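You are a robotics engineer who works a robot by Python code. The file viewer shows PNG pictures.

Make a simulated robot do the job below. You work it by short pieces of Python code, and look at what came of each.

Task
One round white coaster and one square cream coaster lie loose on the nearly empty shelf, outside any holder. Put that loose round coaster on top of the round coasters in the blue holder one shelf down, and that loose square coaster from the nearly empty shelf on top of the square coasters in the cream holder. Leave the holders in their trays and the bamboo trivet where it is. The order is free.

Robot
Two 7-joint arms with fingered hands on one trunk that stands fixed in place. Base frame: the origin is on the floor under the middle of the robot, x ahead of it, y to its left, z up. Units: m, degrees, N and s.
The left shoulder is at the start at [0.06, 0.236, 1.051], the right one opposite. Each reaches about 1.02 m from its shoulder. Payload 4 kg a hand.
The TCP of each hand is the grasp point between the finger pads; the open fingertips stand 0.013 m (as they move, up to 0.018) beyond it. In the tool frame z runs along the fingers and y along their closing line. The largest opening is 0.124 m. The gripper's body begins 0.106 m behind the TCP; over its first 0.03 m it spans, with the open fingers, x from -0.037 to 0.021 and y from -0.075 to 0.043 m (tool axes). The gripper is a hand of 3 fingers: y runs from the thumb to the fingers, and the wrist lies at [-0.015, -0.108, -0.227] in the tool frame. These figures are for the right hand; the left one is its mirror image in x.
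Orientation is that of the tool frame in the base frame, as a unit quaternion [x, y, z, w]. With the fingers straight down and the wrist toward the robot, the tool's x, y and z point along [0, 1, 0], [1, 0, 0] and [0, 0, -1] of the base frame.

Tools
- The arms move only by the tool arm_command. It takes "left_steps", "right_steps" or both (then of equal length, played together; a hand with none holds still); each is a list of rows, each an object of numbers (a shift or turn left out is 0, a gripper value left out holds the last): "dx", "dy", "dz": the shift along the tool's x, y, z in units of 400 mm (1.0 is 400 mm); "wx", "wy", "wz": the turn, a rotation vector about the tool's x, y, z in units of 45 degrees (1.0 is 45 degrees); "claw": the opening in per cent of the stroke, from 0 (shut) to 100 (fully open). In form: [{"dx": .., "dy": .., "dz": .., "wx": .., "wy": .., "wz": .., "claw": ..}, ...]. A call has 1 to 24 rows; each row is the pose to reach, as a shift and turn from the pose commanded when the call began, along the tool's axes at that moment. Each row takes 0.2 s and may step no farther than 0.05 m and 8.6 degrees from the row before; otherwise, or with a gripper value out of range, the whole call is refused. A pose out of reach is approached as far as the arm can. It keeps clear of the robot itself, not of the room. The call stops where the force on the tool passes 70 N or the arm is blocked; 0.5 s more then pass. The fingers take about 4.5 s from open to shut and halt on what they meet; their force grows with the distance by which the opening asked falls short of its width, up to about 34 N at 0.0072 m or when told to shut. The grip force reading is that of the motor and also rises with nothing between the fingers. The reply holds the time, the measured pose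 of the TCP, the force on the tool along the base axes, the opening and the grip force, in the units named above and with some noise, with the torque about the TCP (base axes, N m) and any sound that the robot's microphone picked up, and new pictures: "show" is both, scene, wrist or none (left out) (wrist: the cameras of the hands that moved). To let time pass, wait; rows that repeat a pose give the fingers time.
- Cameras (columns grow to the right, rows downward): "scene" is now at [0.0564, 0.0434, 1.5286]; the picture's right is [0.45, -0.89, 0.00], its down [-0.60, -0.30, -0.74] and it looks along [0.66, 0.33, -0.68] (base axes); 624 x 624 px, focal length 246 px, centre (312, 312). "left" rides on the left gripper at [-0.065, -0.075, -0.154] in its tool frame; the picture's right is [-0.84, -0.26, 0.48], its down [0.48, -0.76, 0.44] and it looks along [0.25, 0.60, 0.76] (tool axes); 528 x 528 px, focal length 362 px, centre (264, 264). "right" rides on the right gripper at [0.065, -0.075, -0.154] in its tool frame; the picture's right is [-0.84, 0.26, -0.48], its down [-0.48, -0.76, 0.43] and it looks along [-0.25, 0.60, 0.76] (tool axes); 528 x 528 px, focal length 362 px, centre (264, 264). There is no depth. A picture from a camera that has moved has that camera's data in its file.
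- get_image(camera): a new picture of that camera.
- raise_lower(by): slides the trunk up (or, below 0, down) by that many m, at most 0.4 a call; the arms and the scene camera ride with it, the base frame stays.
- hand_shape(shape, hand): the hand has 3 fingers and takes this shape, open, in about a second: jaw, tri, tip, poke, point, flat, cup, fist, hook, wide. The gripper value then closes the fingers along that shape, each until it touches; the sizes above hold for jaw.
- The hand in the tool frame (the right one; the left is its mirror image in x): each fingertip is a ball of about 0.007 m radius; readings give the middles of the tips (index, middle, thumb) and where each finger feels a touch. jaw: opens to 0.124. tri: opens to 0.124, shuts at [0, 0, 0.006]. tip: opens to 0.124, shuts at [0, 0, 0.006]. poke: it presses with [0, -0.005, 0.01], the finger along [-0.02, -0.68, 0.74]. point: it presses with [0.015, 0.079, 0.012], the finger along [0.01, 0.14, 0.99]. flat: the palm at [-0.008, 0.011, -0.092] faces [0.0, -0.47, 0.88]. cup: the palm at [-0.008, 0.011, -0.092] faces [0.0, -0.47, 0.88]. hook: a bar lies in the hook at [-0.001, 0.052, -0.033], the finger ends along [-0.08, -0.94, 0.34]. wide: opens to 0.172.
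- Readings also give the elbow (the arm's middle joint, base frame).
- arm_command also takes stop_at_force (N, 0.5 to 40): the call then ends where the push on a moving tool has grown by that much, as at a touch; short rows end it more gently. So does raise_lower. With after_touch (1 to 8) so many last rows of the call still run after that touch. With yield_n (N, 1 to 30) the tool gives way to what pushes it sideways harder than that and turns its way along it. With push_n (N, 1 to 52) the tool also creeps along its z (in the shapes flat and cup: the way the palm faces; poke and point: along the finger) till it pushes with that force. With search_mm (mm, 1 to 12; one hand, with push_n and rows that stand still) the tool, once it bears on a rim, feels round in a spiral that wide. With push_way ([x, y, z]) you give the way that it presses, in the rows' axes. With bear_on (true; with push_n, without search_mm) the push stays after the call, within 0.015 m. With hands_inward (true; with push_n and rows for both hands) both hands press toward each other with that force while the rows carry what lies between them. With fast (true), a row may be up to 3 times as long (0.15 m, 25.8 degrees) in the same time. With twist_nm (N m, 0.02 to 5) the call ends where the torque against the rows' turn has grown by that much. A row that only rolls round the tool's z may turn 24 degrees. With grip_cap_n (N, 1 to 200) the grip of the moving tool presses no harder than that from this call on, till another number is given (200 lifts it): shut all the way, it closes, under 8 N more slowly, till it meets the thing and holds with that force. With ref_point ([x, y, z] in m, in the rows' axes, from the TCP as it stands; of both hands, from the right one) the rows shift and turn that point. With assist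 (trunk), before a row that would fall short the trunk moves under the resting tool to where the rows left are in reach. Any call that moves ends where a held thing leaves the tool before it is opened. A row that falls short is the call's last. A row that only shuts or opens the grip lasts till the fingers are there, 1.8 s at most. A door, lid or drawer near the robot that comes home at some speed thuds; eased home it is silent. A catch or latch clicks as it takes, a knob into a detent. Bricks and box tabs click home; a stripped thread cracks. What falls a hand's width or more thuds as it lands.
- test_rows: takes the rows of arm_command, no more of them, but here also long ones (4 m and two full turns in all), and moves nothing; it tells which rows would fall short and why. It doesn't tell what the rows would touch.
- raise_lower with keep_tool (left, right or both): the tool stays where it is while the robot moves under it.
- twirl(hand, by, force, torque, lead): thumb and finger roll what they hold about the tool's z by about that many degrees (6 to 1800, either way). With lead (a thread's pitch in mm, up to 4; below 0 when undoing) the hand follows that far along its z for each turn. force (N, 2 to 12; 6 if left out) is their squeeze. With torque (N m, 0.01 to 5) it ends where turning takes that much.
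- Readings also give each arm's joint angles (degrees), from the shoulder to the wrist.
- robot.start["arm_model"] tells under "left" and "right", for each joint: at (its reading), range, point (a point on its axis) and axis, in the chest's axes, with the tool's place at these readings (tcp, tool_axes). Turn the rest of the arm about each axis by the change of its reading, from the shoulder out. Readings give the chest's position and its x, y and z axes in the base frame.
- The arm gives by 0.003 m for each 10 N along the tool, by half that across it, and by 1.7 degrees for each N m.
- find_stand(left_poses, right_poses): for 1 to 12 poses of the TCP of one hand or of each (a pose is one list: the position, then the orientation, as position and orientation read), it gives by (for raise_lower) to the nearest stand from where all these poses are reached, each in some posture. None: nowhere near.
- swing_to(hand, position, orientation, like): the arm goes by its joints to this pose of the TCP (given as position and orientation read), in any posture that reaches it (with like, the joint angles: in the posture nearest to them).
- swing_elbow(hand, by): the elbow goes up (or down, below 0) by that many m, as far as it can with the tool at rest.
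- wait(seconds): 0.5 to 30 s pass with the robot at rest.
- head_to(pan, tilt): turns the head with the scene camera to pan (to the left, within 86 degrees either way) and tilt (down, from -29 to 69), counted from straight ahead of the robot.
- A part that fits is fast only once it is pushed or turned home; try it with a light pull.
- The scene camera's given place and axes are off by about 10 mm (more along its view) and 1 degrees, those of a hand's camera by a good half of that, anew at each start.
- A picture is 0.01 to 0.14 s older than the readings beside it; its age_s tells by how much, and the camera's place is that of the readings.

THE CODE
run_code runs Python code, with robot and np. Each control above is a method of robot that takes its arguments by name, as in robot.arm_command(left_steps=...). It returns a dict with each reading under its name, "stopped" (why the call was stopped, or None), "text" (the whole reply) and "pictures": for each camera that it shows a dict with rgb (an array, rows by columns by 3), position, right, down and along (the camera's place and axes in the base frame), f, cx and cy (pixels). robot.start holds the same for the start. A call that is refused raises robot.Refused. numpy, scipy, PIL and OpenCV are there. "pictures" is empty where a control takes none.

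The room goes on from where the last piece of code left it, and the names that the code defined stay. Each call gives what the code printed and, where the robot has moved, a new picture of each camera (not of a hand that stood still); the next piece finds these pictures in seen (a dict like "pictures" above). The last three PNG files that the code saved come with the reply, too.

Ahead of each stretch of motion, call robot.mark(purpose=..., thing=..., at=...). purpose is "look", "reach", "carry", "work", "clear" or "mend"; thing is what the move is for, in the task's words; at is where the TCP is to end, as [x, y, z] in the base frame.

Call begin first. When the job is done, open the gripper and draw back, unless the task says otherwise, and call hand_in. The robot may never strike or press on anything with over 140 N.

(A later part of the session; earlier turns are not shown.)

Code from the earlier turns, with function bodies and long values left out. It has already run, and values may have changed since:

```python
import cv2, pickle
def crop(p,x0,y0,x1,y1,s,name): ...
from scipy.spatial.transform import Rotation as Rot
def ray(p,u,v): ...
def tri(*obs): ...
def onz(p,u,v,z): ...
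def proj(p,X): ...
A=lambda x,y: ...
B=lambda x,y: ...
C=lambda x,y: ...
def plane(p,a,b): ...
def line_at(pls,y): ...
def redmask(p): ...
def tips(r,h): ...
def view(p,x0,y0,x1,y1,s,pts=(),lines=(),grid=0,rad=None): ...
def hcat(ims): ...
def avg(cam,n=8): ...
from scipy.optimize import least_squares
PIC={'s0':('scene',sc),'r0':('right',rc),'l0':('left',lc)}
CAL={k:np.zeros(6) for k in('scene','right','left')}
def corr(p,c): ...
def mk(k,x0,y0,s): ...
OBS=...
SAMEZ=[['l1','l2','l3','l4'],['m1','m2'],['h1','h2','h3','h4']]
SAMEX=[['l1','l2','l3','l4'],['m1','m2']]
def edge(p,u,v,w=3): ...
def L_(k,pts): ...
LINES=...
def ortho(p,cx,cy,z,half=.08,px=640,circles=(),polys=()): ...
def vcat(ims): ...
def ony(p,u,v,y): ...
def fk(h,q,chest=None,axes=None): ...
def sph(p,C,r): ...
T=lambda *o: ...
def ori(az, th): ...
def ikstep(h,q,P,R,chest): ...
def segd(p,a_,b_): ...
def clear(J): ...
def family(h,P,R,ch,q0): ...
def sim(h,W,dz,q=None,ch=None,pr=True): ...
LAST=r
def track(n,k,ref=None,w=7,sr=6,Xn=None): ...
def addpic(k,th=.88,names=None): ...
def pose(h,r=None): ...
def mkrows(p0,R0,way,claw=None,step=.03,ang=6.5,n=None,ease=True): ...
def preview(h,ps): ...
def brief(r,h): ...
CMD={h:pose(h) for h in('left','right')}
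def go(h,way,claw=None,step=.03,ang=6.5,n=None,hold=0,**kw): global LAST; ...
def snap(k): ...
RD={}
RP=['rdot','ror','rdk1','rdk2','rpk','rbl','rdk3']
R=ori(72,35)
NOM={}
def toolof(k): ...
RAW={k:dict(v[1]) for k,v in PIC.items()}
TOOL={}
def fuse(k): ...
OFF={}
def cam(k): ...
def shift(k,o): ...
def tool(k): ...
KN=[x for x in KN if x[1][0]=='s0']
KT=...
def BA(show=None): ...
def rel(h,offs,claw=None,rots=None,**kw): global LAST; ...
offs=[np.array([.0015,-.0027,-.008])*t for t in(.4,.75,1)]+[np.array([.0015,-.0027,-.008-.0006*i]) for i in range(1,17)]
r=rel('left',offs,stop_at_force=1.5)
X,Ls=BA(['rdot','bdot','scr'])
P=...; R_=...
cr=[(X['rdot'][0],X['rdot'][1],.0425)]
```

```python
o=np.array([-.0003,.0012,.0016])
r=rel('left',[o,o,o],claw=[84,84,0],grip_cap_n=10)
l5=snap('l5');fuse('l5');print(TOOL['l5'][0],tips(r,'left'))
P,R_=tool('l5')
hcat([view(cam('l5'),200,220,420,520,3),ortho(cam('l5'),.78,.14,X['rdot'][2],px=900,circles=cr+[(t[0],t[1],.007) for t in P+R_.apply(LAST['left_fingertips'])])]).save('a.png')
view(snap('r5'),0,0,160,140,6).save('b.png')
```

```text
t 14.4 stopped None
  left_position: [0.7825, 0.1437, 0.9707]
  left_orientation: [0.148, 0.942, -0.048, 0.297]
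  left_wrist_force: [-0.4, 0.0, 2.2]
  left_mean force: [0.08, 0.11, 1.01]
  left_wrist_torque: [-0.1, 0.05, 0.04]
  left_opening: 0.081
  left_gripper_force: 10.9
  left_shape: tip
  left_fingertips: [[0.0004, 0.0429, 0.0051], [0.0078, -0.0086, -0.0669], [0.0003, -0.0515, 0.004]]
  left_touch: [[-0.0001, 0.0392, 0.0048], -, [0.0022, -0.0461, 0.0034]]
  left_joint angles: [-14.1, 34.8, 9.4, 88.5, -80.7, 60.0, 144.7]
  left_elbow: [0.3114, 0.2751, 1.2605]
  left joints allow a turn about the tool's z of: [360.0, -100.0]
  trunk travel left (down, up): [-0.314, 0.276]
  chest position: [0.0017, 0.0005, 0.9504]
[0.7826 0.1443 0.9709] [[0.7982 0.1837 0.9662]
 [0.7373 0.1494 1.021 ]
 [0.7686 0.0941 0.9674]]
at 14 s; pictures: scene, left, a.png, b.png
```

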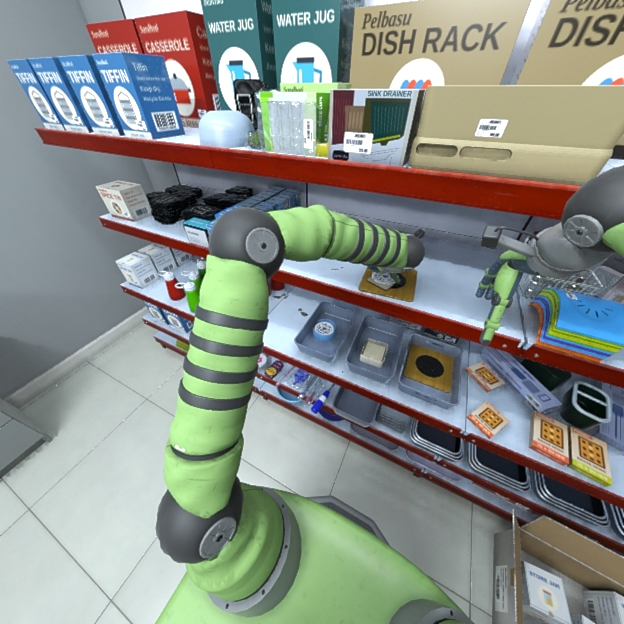

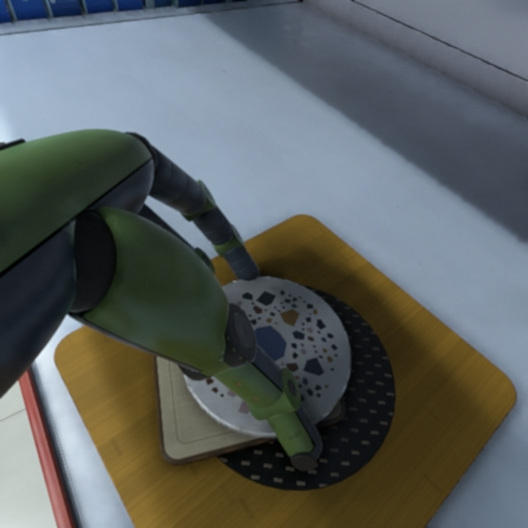

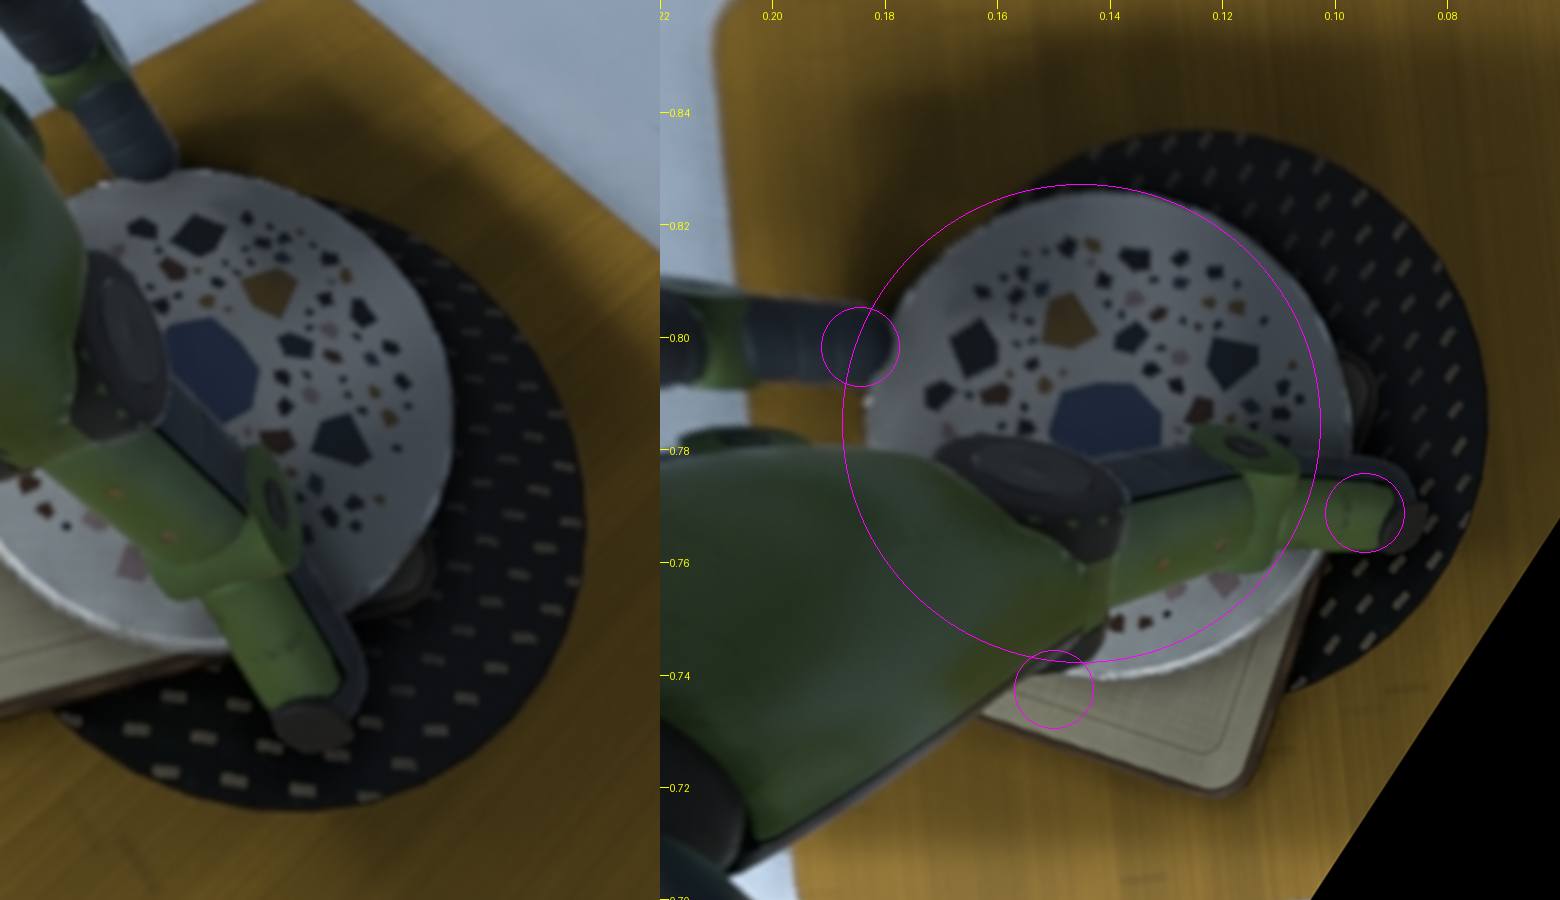

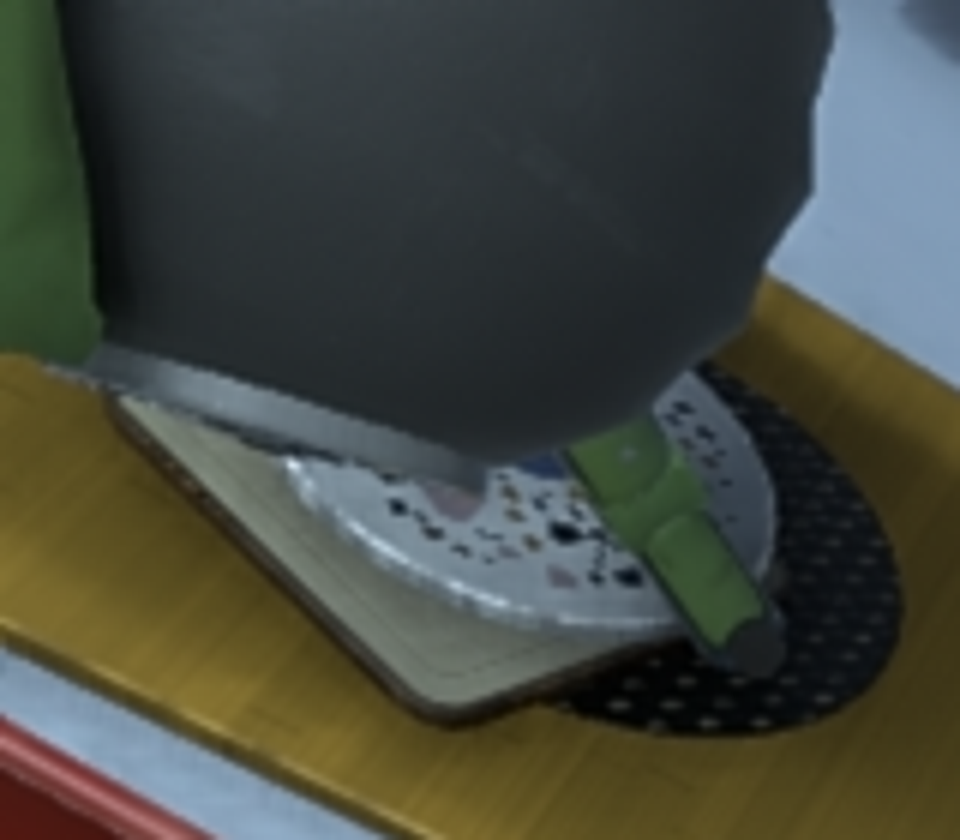

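```python
robot.mark(purpose='carry',thing='loose round white coaster',at=[.778,.354,.645])
r=rel('left',[np.array(x) for x in([0,0,.002],[0,0,.006],[-.001,0,.012],[-.004,0,.018],[-.01,0,.022])])
l6=snap('l6');fuse('l6')
hcat([view(cam('l5'),160,220,420,520,3),view(cam('l6'),160,220,420,520,3)]).save('a.png')
hcat([view(snap('r6'),0,0,160,140,5),view(snap('s6'),350,240,440,320,9)]).save('b.png')
```

```text
t 15.9 stopped stopped in row 5 (left hand): the held thing left the tool; the commanded pose is now the measured one
  left_position: [0.7736, 0.1459, 0.9925]
  left_orientation: [0.148, 0.942, -0.046, 0.296]
  left_wrist_force: [0.9, -1.1, 0.0]
  left_wrist_torque: [-0.01, 0.02, 0.03]
  left_opening: 0.0418
  left_gripper_force: 0.1
  left_shape: tip
  left_fingertips: [[0.0001, 0.0244, 0.0055], [0.0088, -0.0084, -0.0613], [-0.0002, -0.0331, 0.0075]]
  left_joint angles: [-14.8, 32.6, 9.8, 89.0, -79.3, 61.3, 143.0]
  left_elbow: [0.2995, 0.2766, 1.2722]
  left joints allow a turn about the tool's z of: [360.0, -100.0]
  trunk travel left (down, up): [-0.314, 0.276]
  chest position: [0.0017, 0.0005, 0.9504]
  stopped in row 5 (left hand): the held thing left the tool; the commanded pose is now the measured one
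at 17 s; pictures: scene, left, a.png, b.png
```

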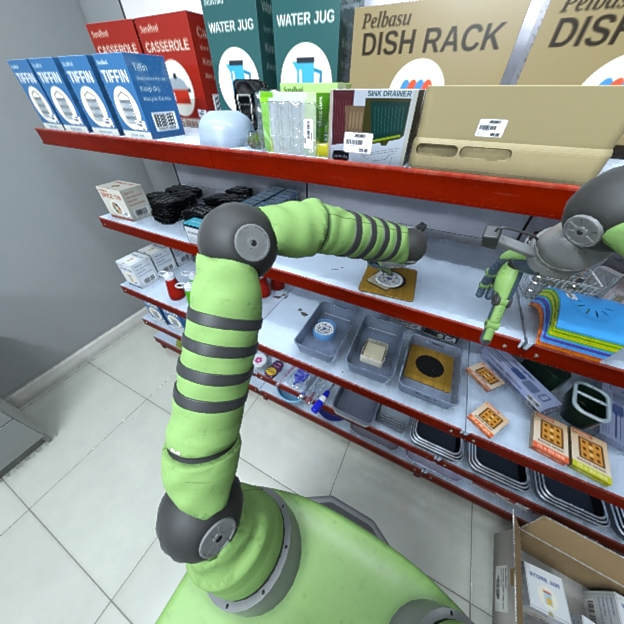

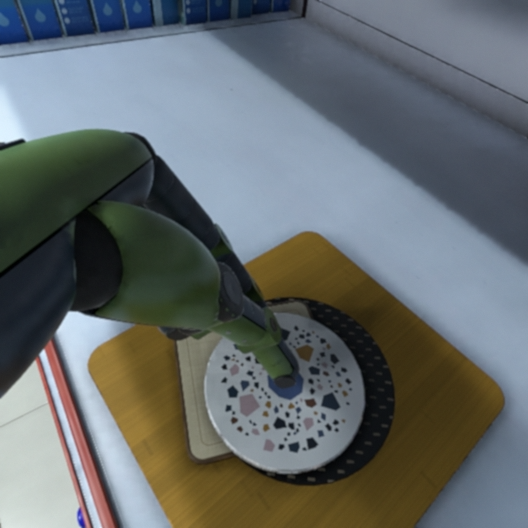

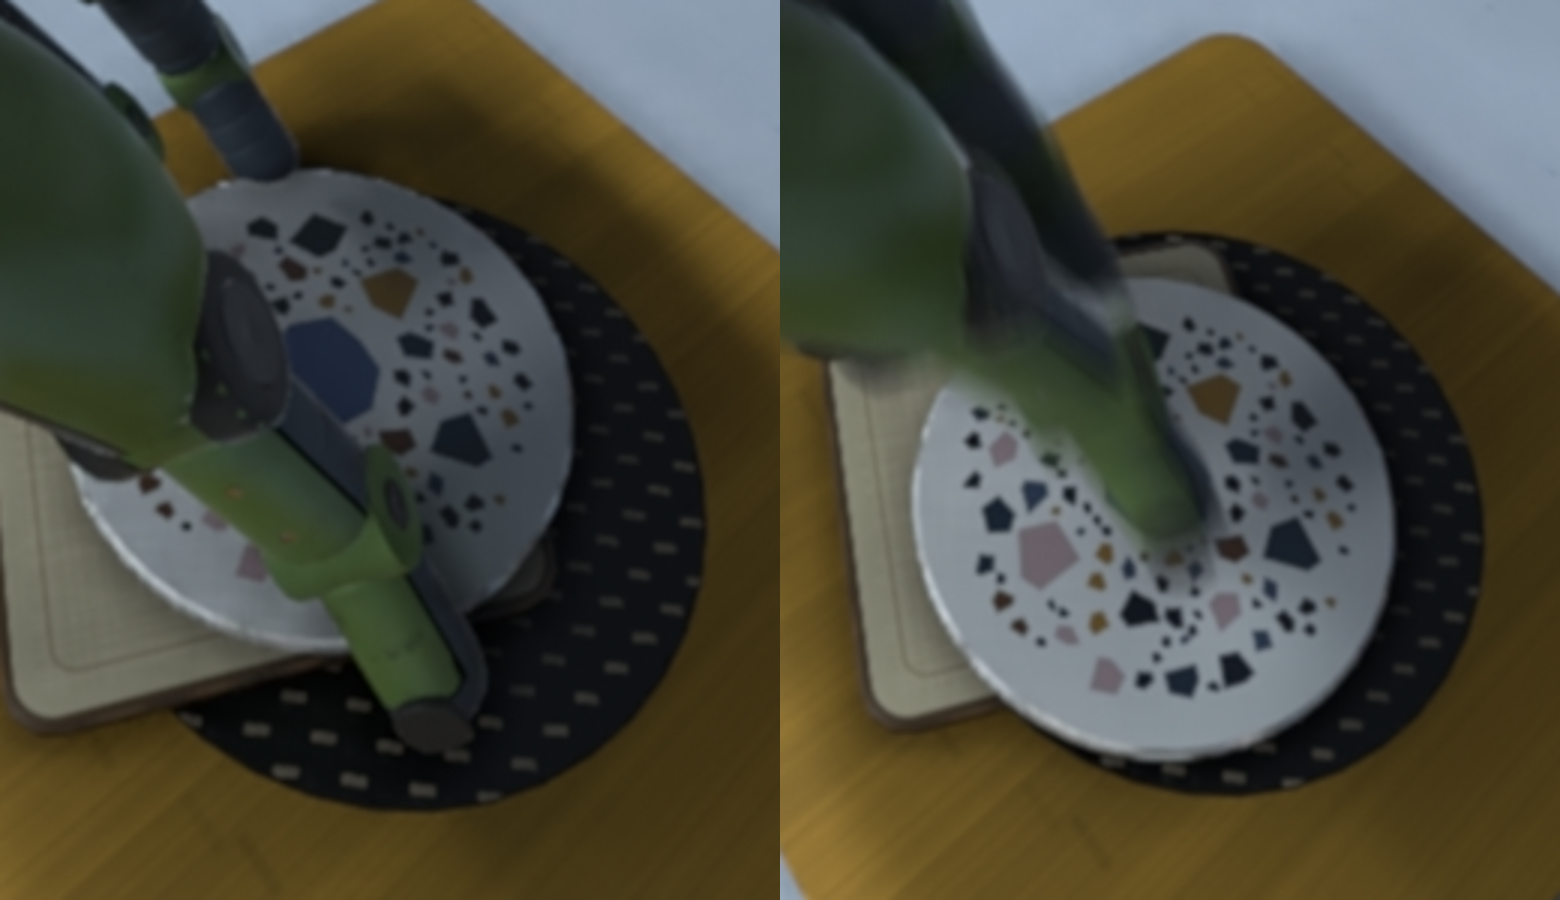

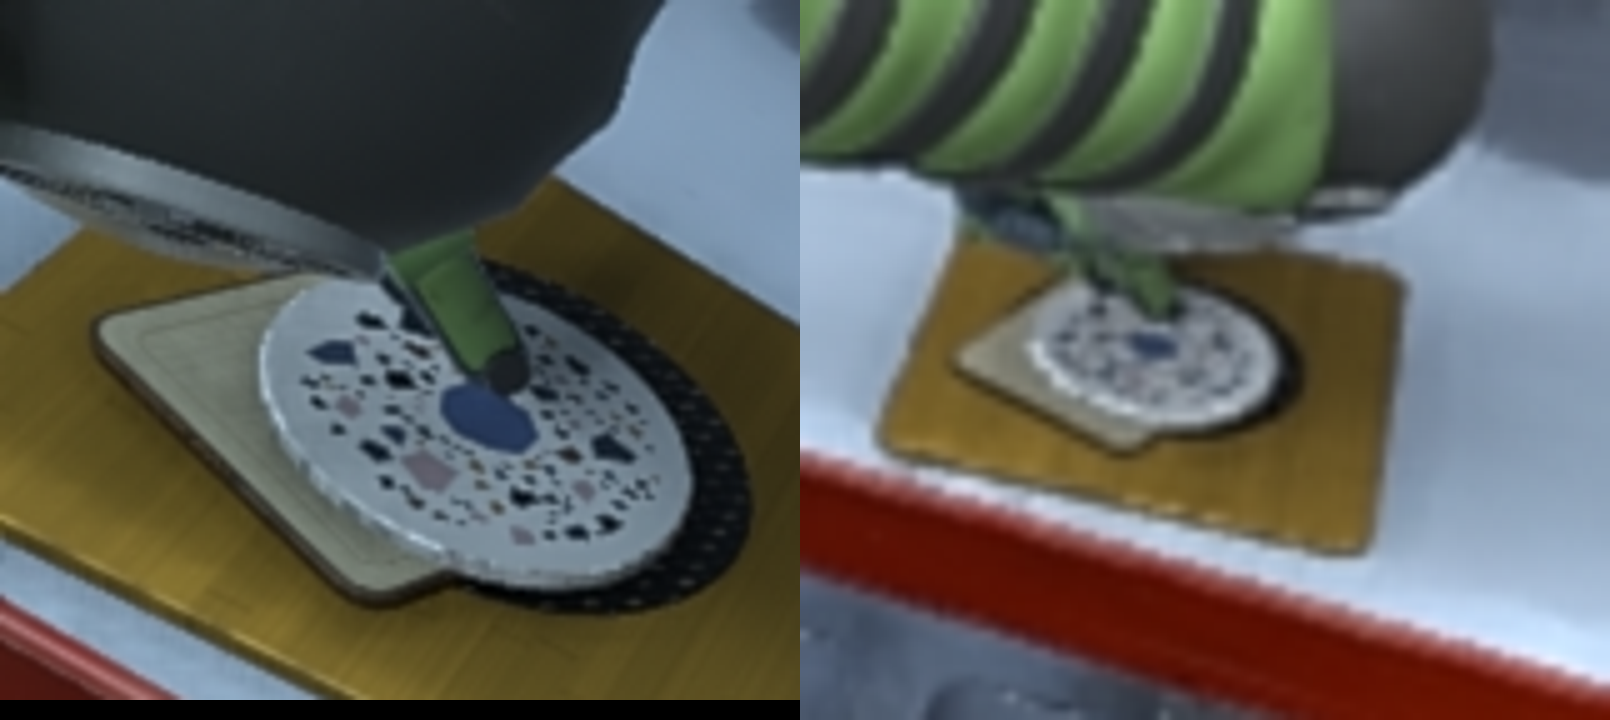

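```python
for k in('r5','r6'):fuse(k)
def intool(k,Xw):
    P,R_=tool(k);return R_.inv().apply(Xw-P)
ims=[]
for kl,kr in(('l2','r2'),('l5','r5')):
    P,R_=tool(kl);tp=P+R_.apply(RD[kl]['left_fingertips'])
    ims.append(hcat([view(cam(kl),160,290,350,500,3.5,pts=[tp[2]],rad=.007,grid=20),view(cam(kr),50,10,150,120,6.6,pts=[tp[2]],rad=.007,grid=10)]))
vcat(ims).save('a.png')
l7=snap('l7');fuse('l7');r7=snap('r7');fuse('r7')
hcat([ortho(cam('l7'),.78,.13,.9666,px=800),ortho(cam('r7'),.78,.13,.9666,px=800)]).save('b.png')
view(cam('l7'),150,260,400,510,5,grid=20).save('c.png')
```

```text
at 17 s; pictures: a.png, b.png, c.png
```

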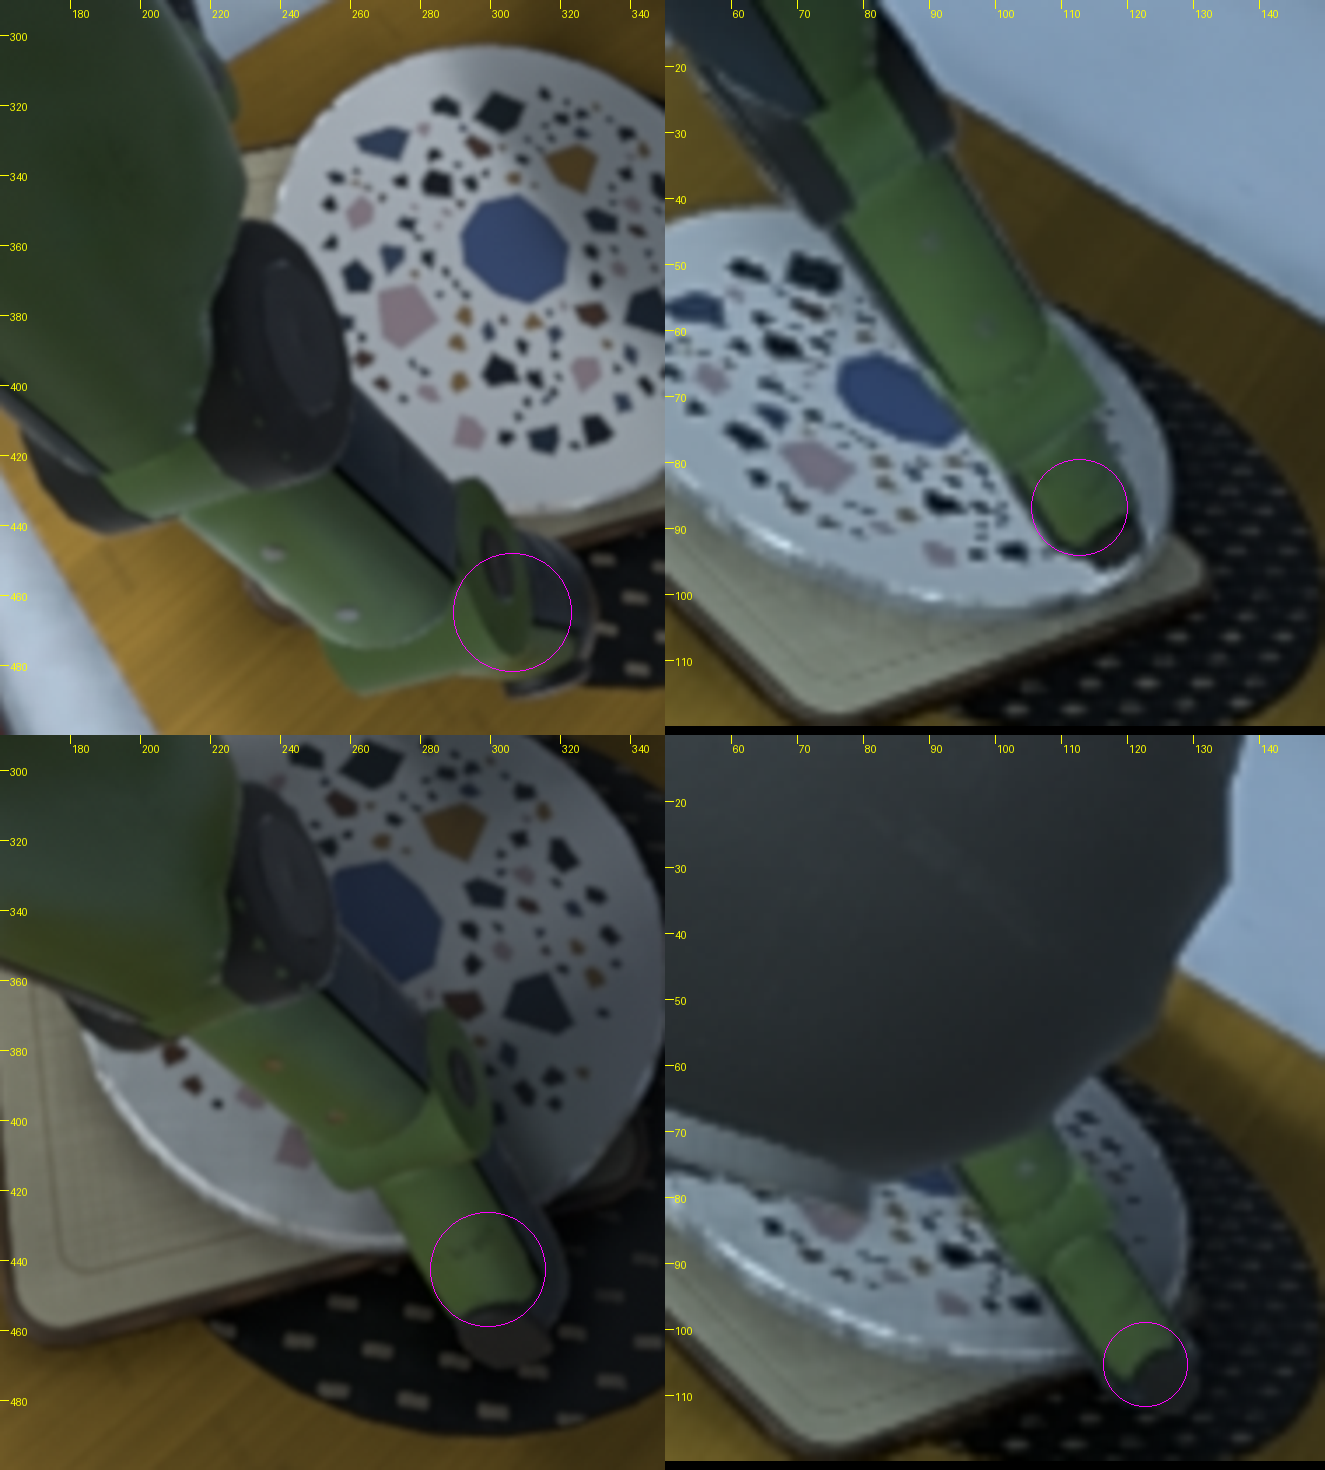

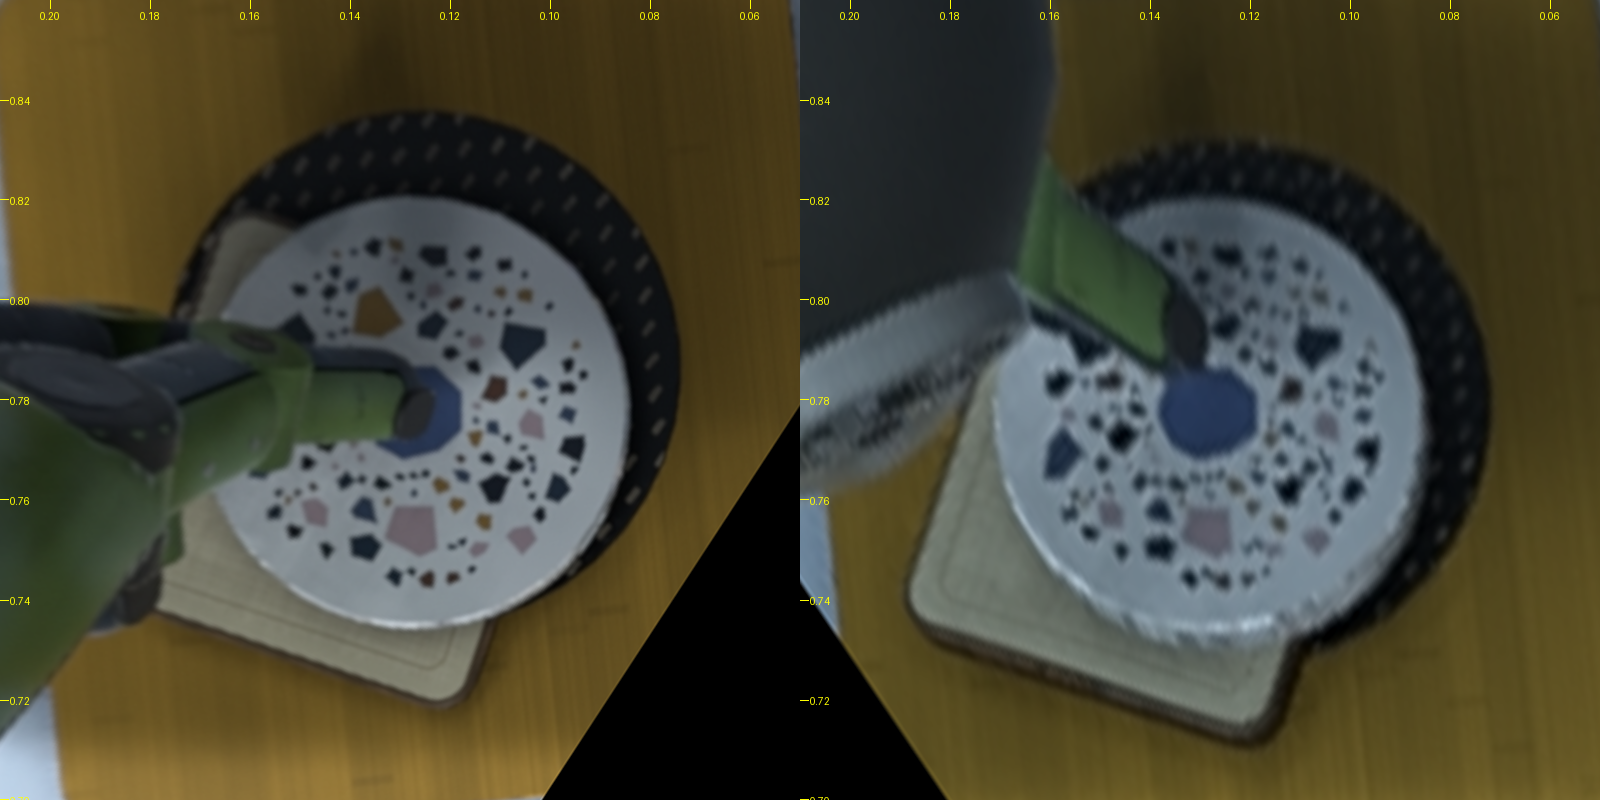

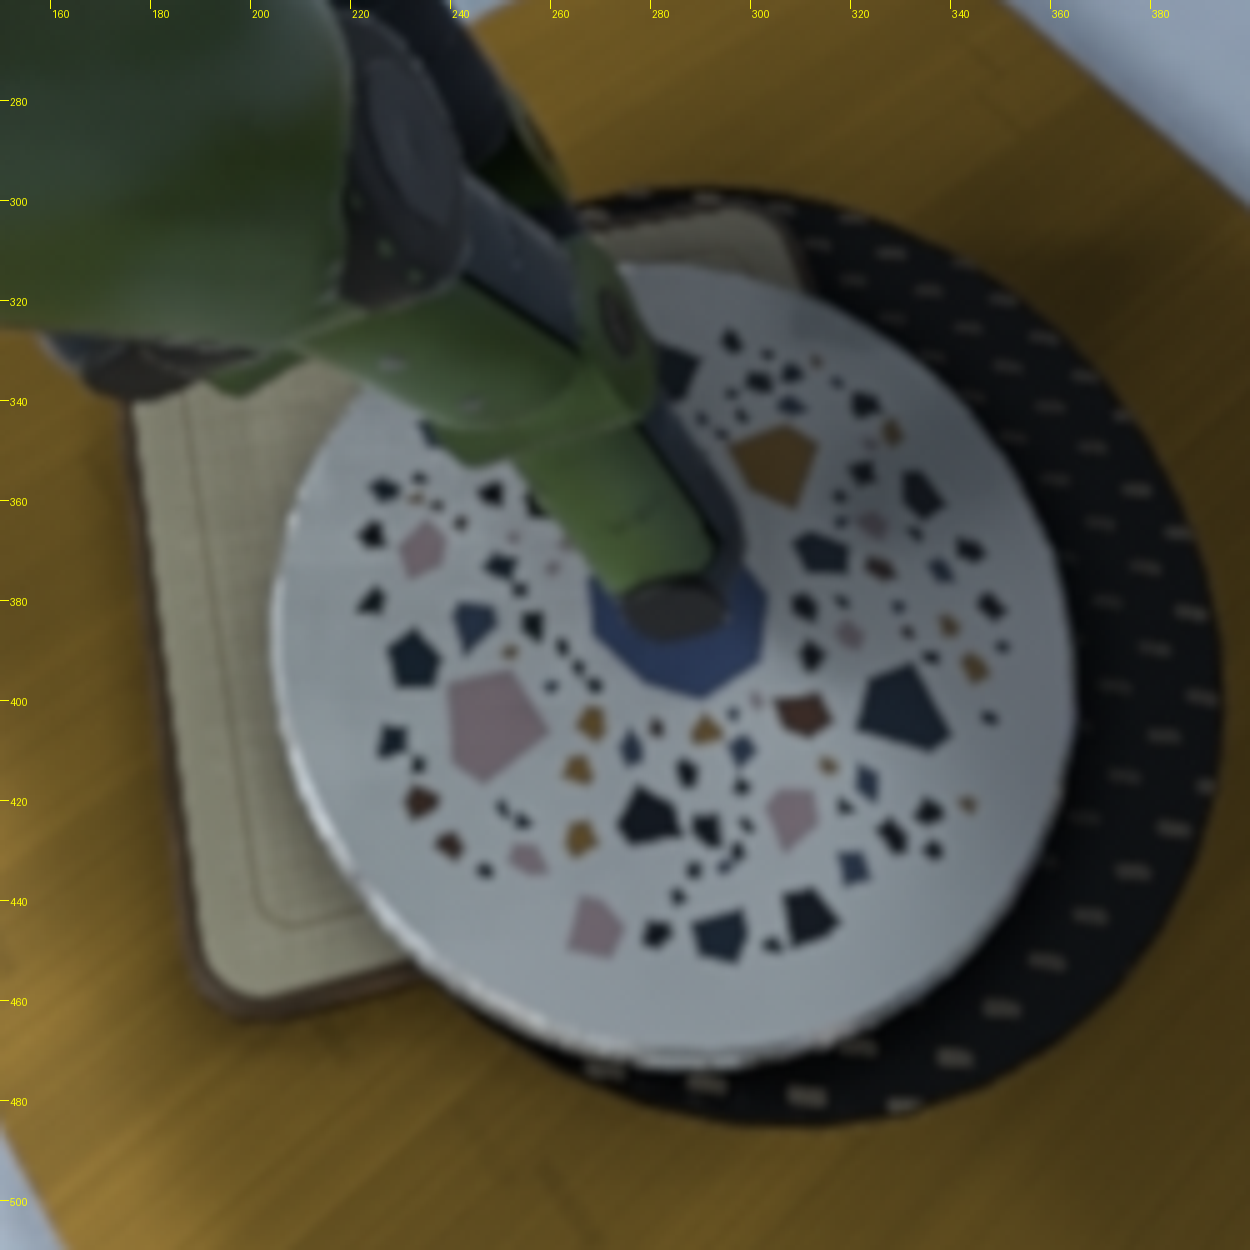

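```python
def ontool(k,u,v,x):
    P,R_=tool(k);o,d_=ray(cam(k),u,v);o=R_.inv().apply(o-P);d_=R_.inv().apply(d_);return o+d_*(x-o[0])/d_[0]
PIC['l6b']=('left',dict(seen['left']));RD['l6b']=RD['l6'];fuse('l6b')
for kl,kr,pl,pr in(('l2','r2',(259,465.7),(98.6,59.6)),('l2','r2',(238,448),(90.2,46.6)),('l5','r5',(256,399.4),(104.8,75.5)),('l5','r5',(304,462),(125,107)),('l2','r2',(316,486),(117,93))):
    w,e_=tri((cam(kl),*pl),(cam(kr),*pr));print(kl,intool(kl,w),w,e_)
for k,ip,mp,tip in(('l1',(304.5,450),(246,383),[-.0694,.0016]),('l2',(303,450.5),(246,386),[-.0603,.0041]),('l5',(291.7,387.7),(243,330),[-.0515,.004]),('l7',(274,324),(231,288),[-.008,.007])):
    I=ontool(k,*ip,-.0095);M=ontool(k,*mp,-.0125);dd=np.array(tip)-I[1:]
    print(k,'MCP',M,'IP',I,'distal outward',np.degrees(np.arctan2(-dd[0],dd[1])),np.linalg.norm(dd))
hcat([view(cam(k),130,130,340,530,2,grid=20) for k in('l1','l2','l5','l6b')]).save('a.png')
hcat([view(cam(k),160,160,290,300,4,grid=20) for k in('l1','l2','l5')]).save('b.png')
```

```text
l2 [-0.0013 -0.061  -0.0394] [0.7146 0.1036 1.046 ] [0.0004, 0.0004]
l2 [-0.002  -0.0564 -0.0509] [0.7103 0.1098 1.0558] [0.0004, 0.0004]
l5 [-0.0035 -0.0392 -0.0344] [0.7546 0.1123 1.0012] [0.0009, 0.0009]
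l5 [-0.0001 -0.0584 -0.001 ] [0.7643 0.0889 0.9719] [0.0016, 0.0016]
l2 [ 0.0007 -0.0673  0.0059] [0.7359 0.0902 1.0077] [0.0013, 0.0013]
l1 MCP [-0.0125 -0.0414 -0.0554] IP [-0.0095 -0.0586 -0.0177] distal outward 29.209373991532207 0.02212659212401468
l2 MCP [-0.0125 -0.0425 -0.0559] IP [-0.0095 -0.0588 -0.0193] distal outward 3.6050098424615435 0.023405381823324335
l5 MCP [-0.0125 -0.0198 -0.0477] IP [-0.0095 -0.0337 -0.0103] distal outward 51.14649460739415 0.022858110484349575
l7 MCP [-0.0125 -0.001  -0.0483] IP [-0.0095 -0.001  -0.0064] distal outward 27.695862156052417 0.015086098774664396
at 17 s; pictures: a.png, b.png
```

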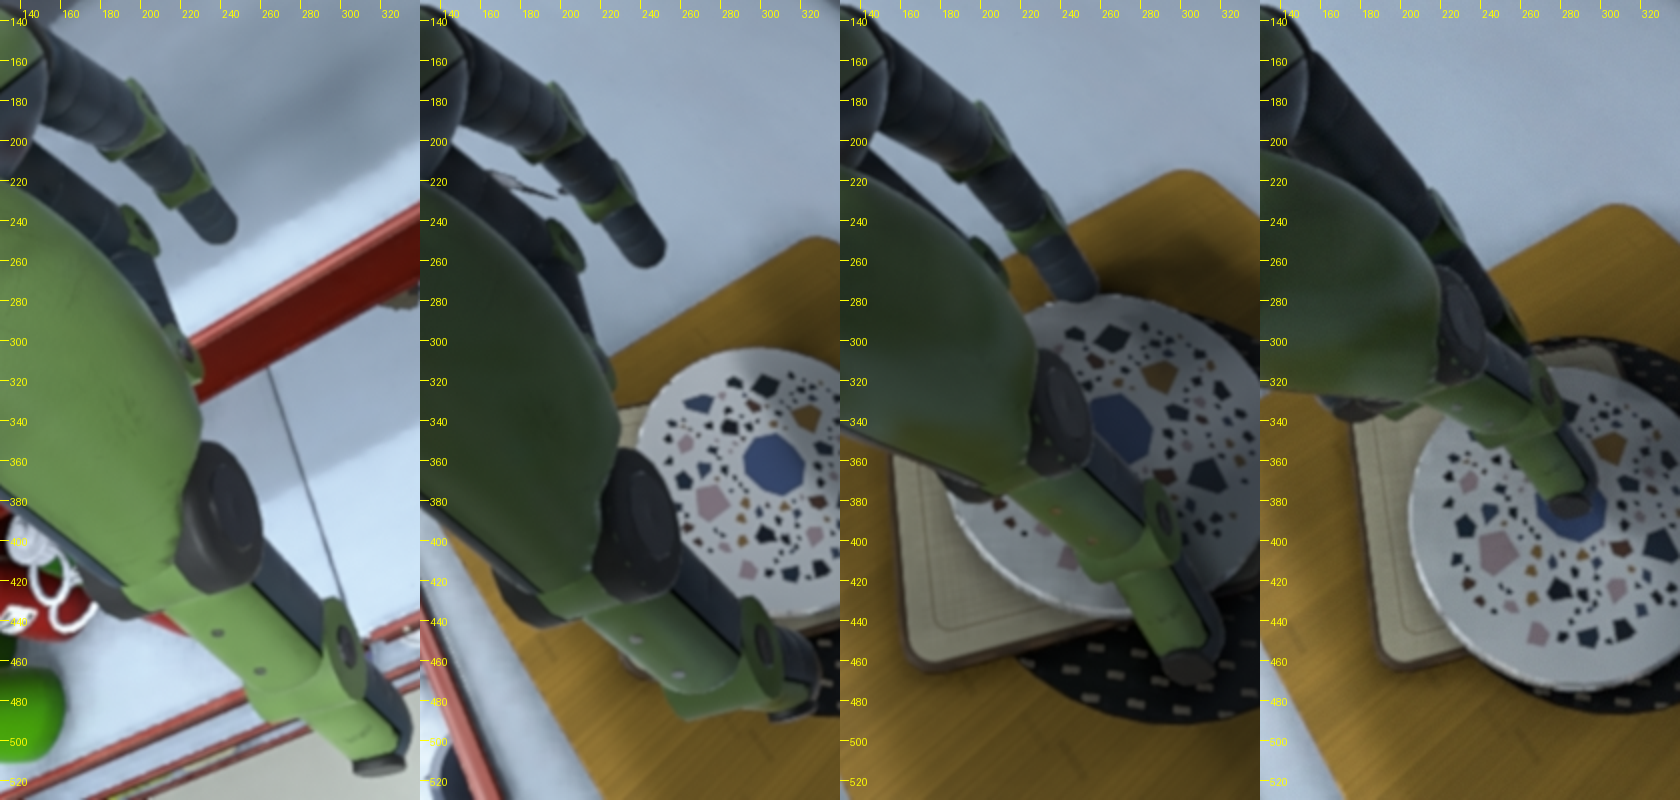

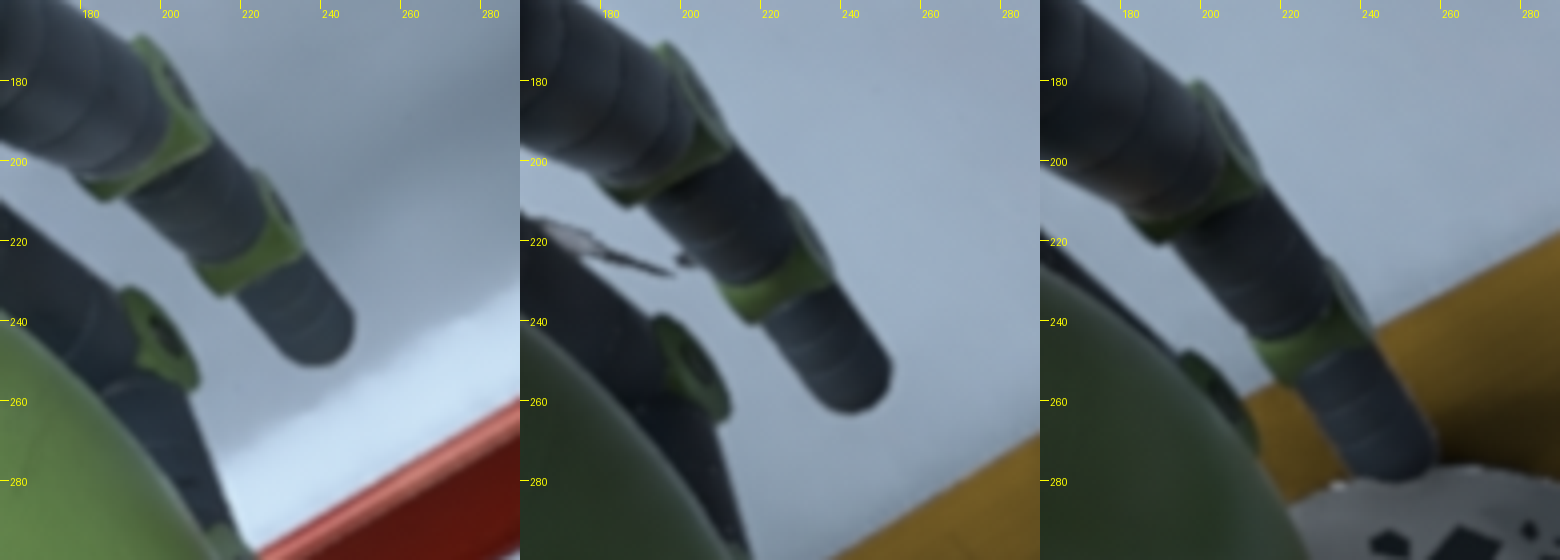

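```python
for k,px in(('l1',(319,510)),('l2',(316,486)),('l5',(304,462)),('l7',(285,381))):print(k,'nail',ontool(k,*px,0))
robot.mark(purpose='mend',thing='loose round white coaster',at=[.776,.131,.9705])
print(tool('l7')[0])
o=np.array([.0025,-.013,-.004])
r=rel('left',[o*t for t in np.linspace(.1,1,10)],claw=68)
l8=snap('l8');fuse('l8');l8=snap('l8');RAW.pop('l8');fuse('l8')
hcat([view(cam(k),130,130,340,530,2.5,grid=20) for k in('l2','l5','l8')]).save('a.png')
```

```text
l1 nail [ 0.     -0.0762  0.002 ]
l2 nail [ 0.     -0.0682  0.0065]
l5 nail [ 0.     -0.0593  0.0018]
l7 nail [ 0.     -0.0229  0.009 ]
[0.7733 0.1461 0.9924]
t 19.9 stopped None
  left_position: [0.7739, 0.1333, 0.9909]
  left_orientation: [0.148, 0.942, -0.046, 0.296]
  left_wrist_force: [-0.3, 0.0, 0.4]
  left_wrist_torque: [0.04, -0.01, 0.02]
  left_opening: 0.083
  left_gripper_force: 0.0
  left_shape: tip
  left_fingertips: [[-0.0002, 0.0489, 0.0049], [0.008, -0.0083, -0.0575], [0.0001, -0.0488, 0.0039]]
  left_joint angles: [-15.7, 33.8, 9.8, 88.1, -79.3, 62.1, 143.7]
  left_elbow: [0.3032, 0.2711, 1.269]
  left joints allow a turn about the tool's z of: [360.0, -100.0]
  trunk travel left (down, up): [-0.314, 0.276]
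  chest position: [0.0018, 0.0005, 0.9504]
at 20 s; pictures: scene, left, a.png
```

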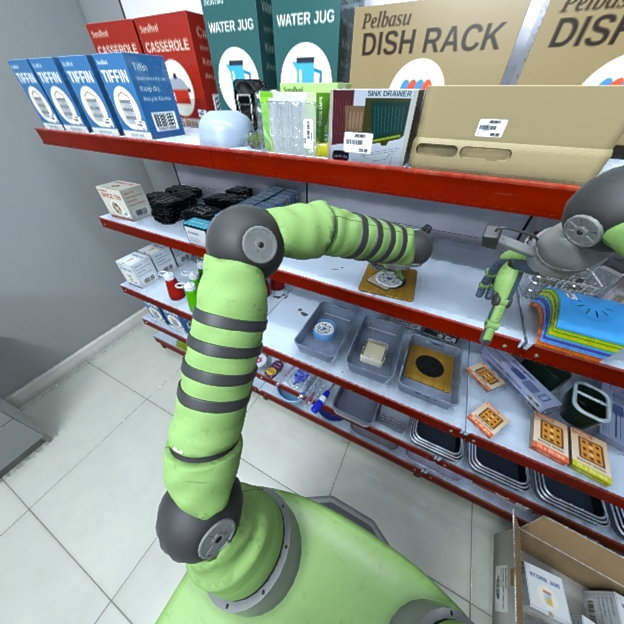

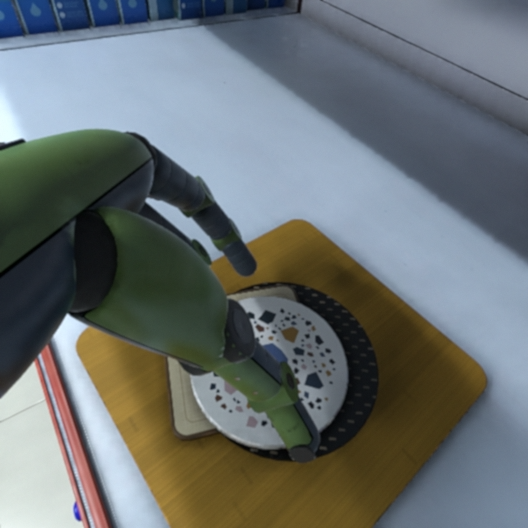

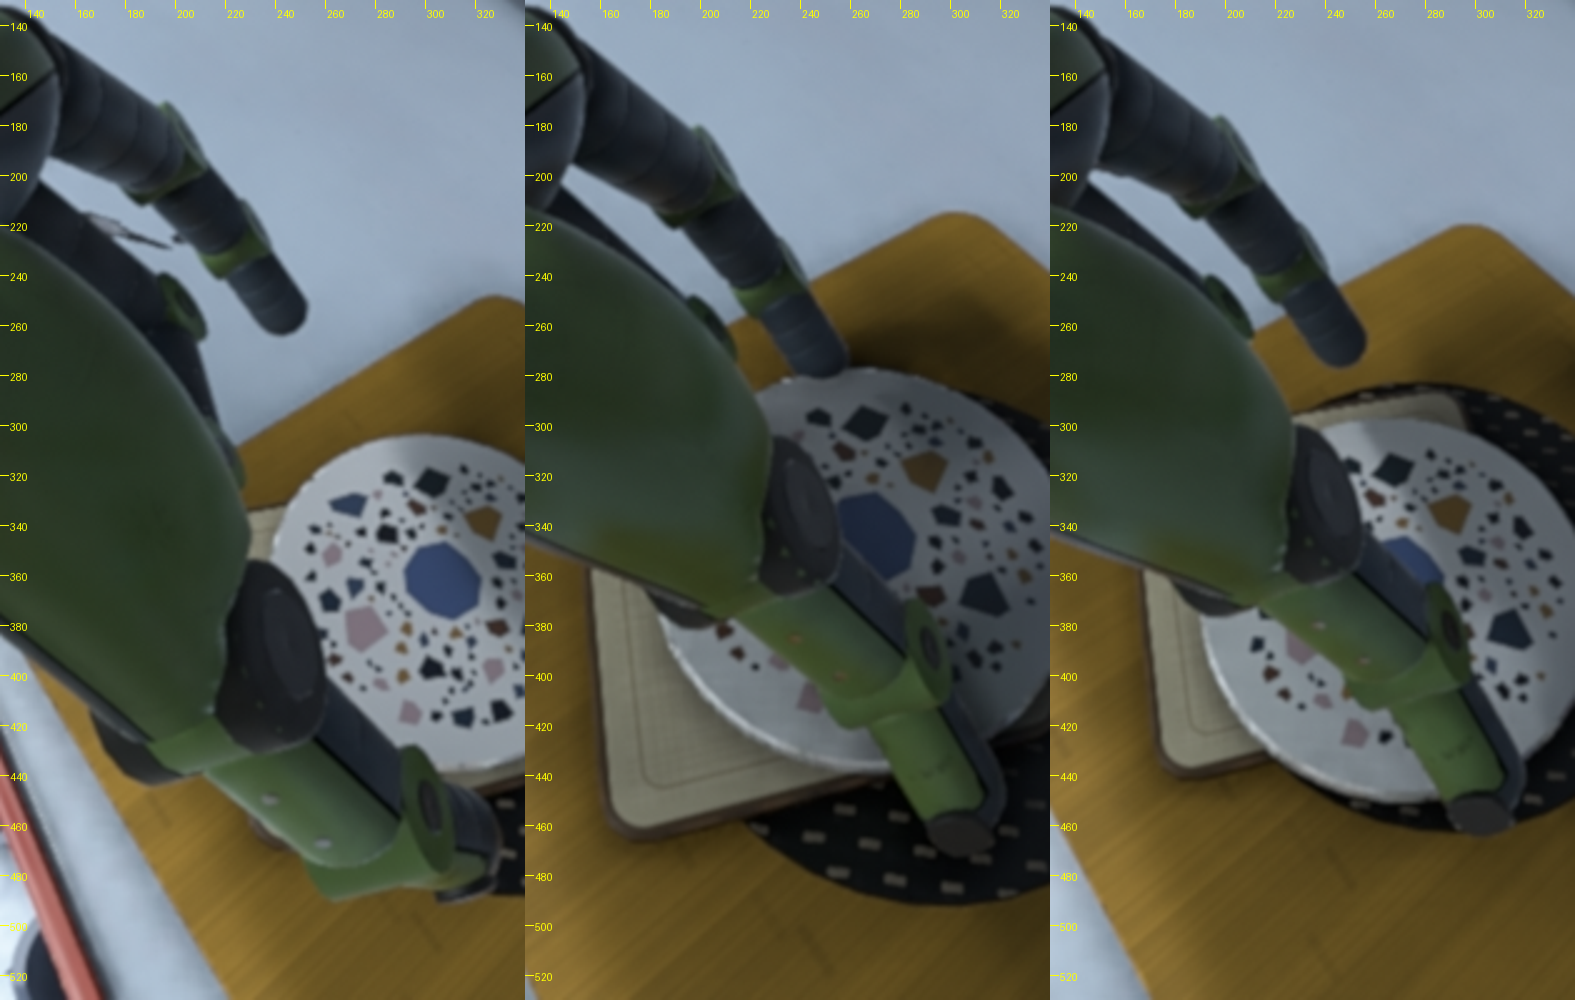

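```python
REL={n:X[n]-X['rdot'] for n in RP}
def findround(k,c0,names=('ror','rdk1','rdk2'),z=None,sr=14):
    out=[]
    for n in names:
        # match the spot's look from l2, moved with the coaster
        p=cam(k);q=cam('l2');Xn=np.array(c0)+REL[n];w=12;st=.25;u,v=proj(p,Xn)
        t=np.arange(-w,w+.01,st);U,V=np.meshgrid(u+t,v+t)
        D=p['along']+((U-p['cx'])/p['f'])[...,None]*p['right']+((V-p['cy'])/p['f'])[...,None]*p['down']
        Pw=p['position']+D*((Xn[2]-p['position'][2])/D[...,2])[...,None]-Xn+X[n]
        uv=(proj(q,Pw)-.5).astype(np.float32);tp=cv2.remap(q['rgb'].astype(np.float32),uv[...,0],uv[...,1],cv2.INTER_CUBIC)
        t=np.arange(-w-sr,w+sr+.01,st);U,V=np.meshgrid(u+t-.5,v+t-.5)
        se=cv2.remap(p['rgb'].astype(np.float32),U.astype(np.float32),V.astype(np.float32),cv2.INTER_CUBIC)
        m=cv2.matchTemplate(se,tp,cv2.TM_CCOEFF_NORMED);j,i=np.unravel_index(m.argmax(),m.shape)
        px=(u-sr+i*st,v-sr+j*st);cc=onz(p,*px,Xn[2])-REL[n];print(n,round(float(m.max()),2),np.round(px,1),cc);out.append(cc)
    return np.median(out,0)
RC=findround('l8',[.778,.127,X['rdot'][2]])
V=np.array([np.cos(np.radians(72)),np.sin(np.radians(72)),0]);U_=np.array([V[1],-V[0],0])
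tgt=RC+.008*V-R.apply([0,0,.0045]);tgt[2]=.9708
o=tgt-tool('l8')[0];print(tgt,o)
oh=o*[1,1,0]
r=rel('left',[oh*.3,oh*.6+[0,0,-.001],oh*.9+[0,0,-.003],oh+[0,0,-.006],oh+[0,0,-.010],oh+[0,0,-.014],o+[0,0,.003],o+[0,0,.0015],o+[0,0,.0007],o],claw=87,stop_at_force=2)
snap('l9');fuse('l9');RC=findround('l9',RC);print(RC,intool('l9',RC),tool('l9')[0])
view(cam('l9'),160,220,420,520,4).save('a.png')
```

```text
ror 0.99 [289.6 334.3] [0.7774 0.1285 0.9666]
rdk1 0.97 [268.1 316.7] [0.7773 0.1284 0.9666]
rdk2 0.99 [314.6 380. ] [0.7781 0.128  0.9666]
[0.7775 0.1368 0.9708] [ 0.0035  0.0035 -0.0198]
t 22.3 stopped None
  left_position: [0.7782, 0.1358, 0.9699]
  left_orientation: [0.149, 0.942, -0.046, 0.296]
  left_wrist_force: [0.0, -0.3, 1.4]
  left_wrist_torque: [0.06, -0.03, 0.02]
  left_opening: 0.1075
  left_gripper_force: 0.0
  left_shape: tip
  left_fingertips: [[0.0001, 0.0609, 0.005], [0.008, -0.0083, -0.0575], [-0.0003, -0.0618, 0.0041]]
  left_touch: [[0.0051, 0.0649, 0.0121], -, -]
  left_joint angles: [-15.3, 34.9, 8.9, 89.2, -80.8, 60.5, 145.8]
  left_elbow: [0.3104, 0.2687, 1.261]
  left joints allow a turn about the tool's z of: [360.0, -110.0]
  trunk travel left (down, up): [-0.314, 0.276]
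  chest position: [0.0017, 0.0005, 0.9504]
ror 0.96 [292.8 323.2] [0.7775 0.1276 0.9666]
rdk1 0.98 [269.1 304.6] [0.7773 0.1274 0.9666]
rdk2 0.97 [320.2 372.8] [0.778  0.1275 0.9666]
[0.7775 0.1275 0.9666] [-0.0002 -0.0081  0.0036] [0.778  0.1359 0.9694]
at 22 s; pictures: scene, left, a.png
```

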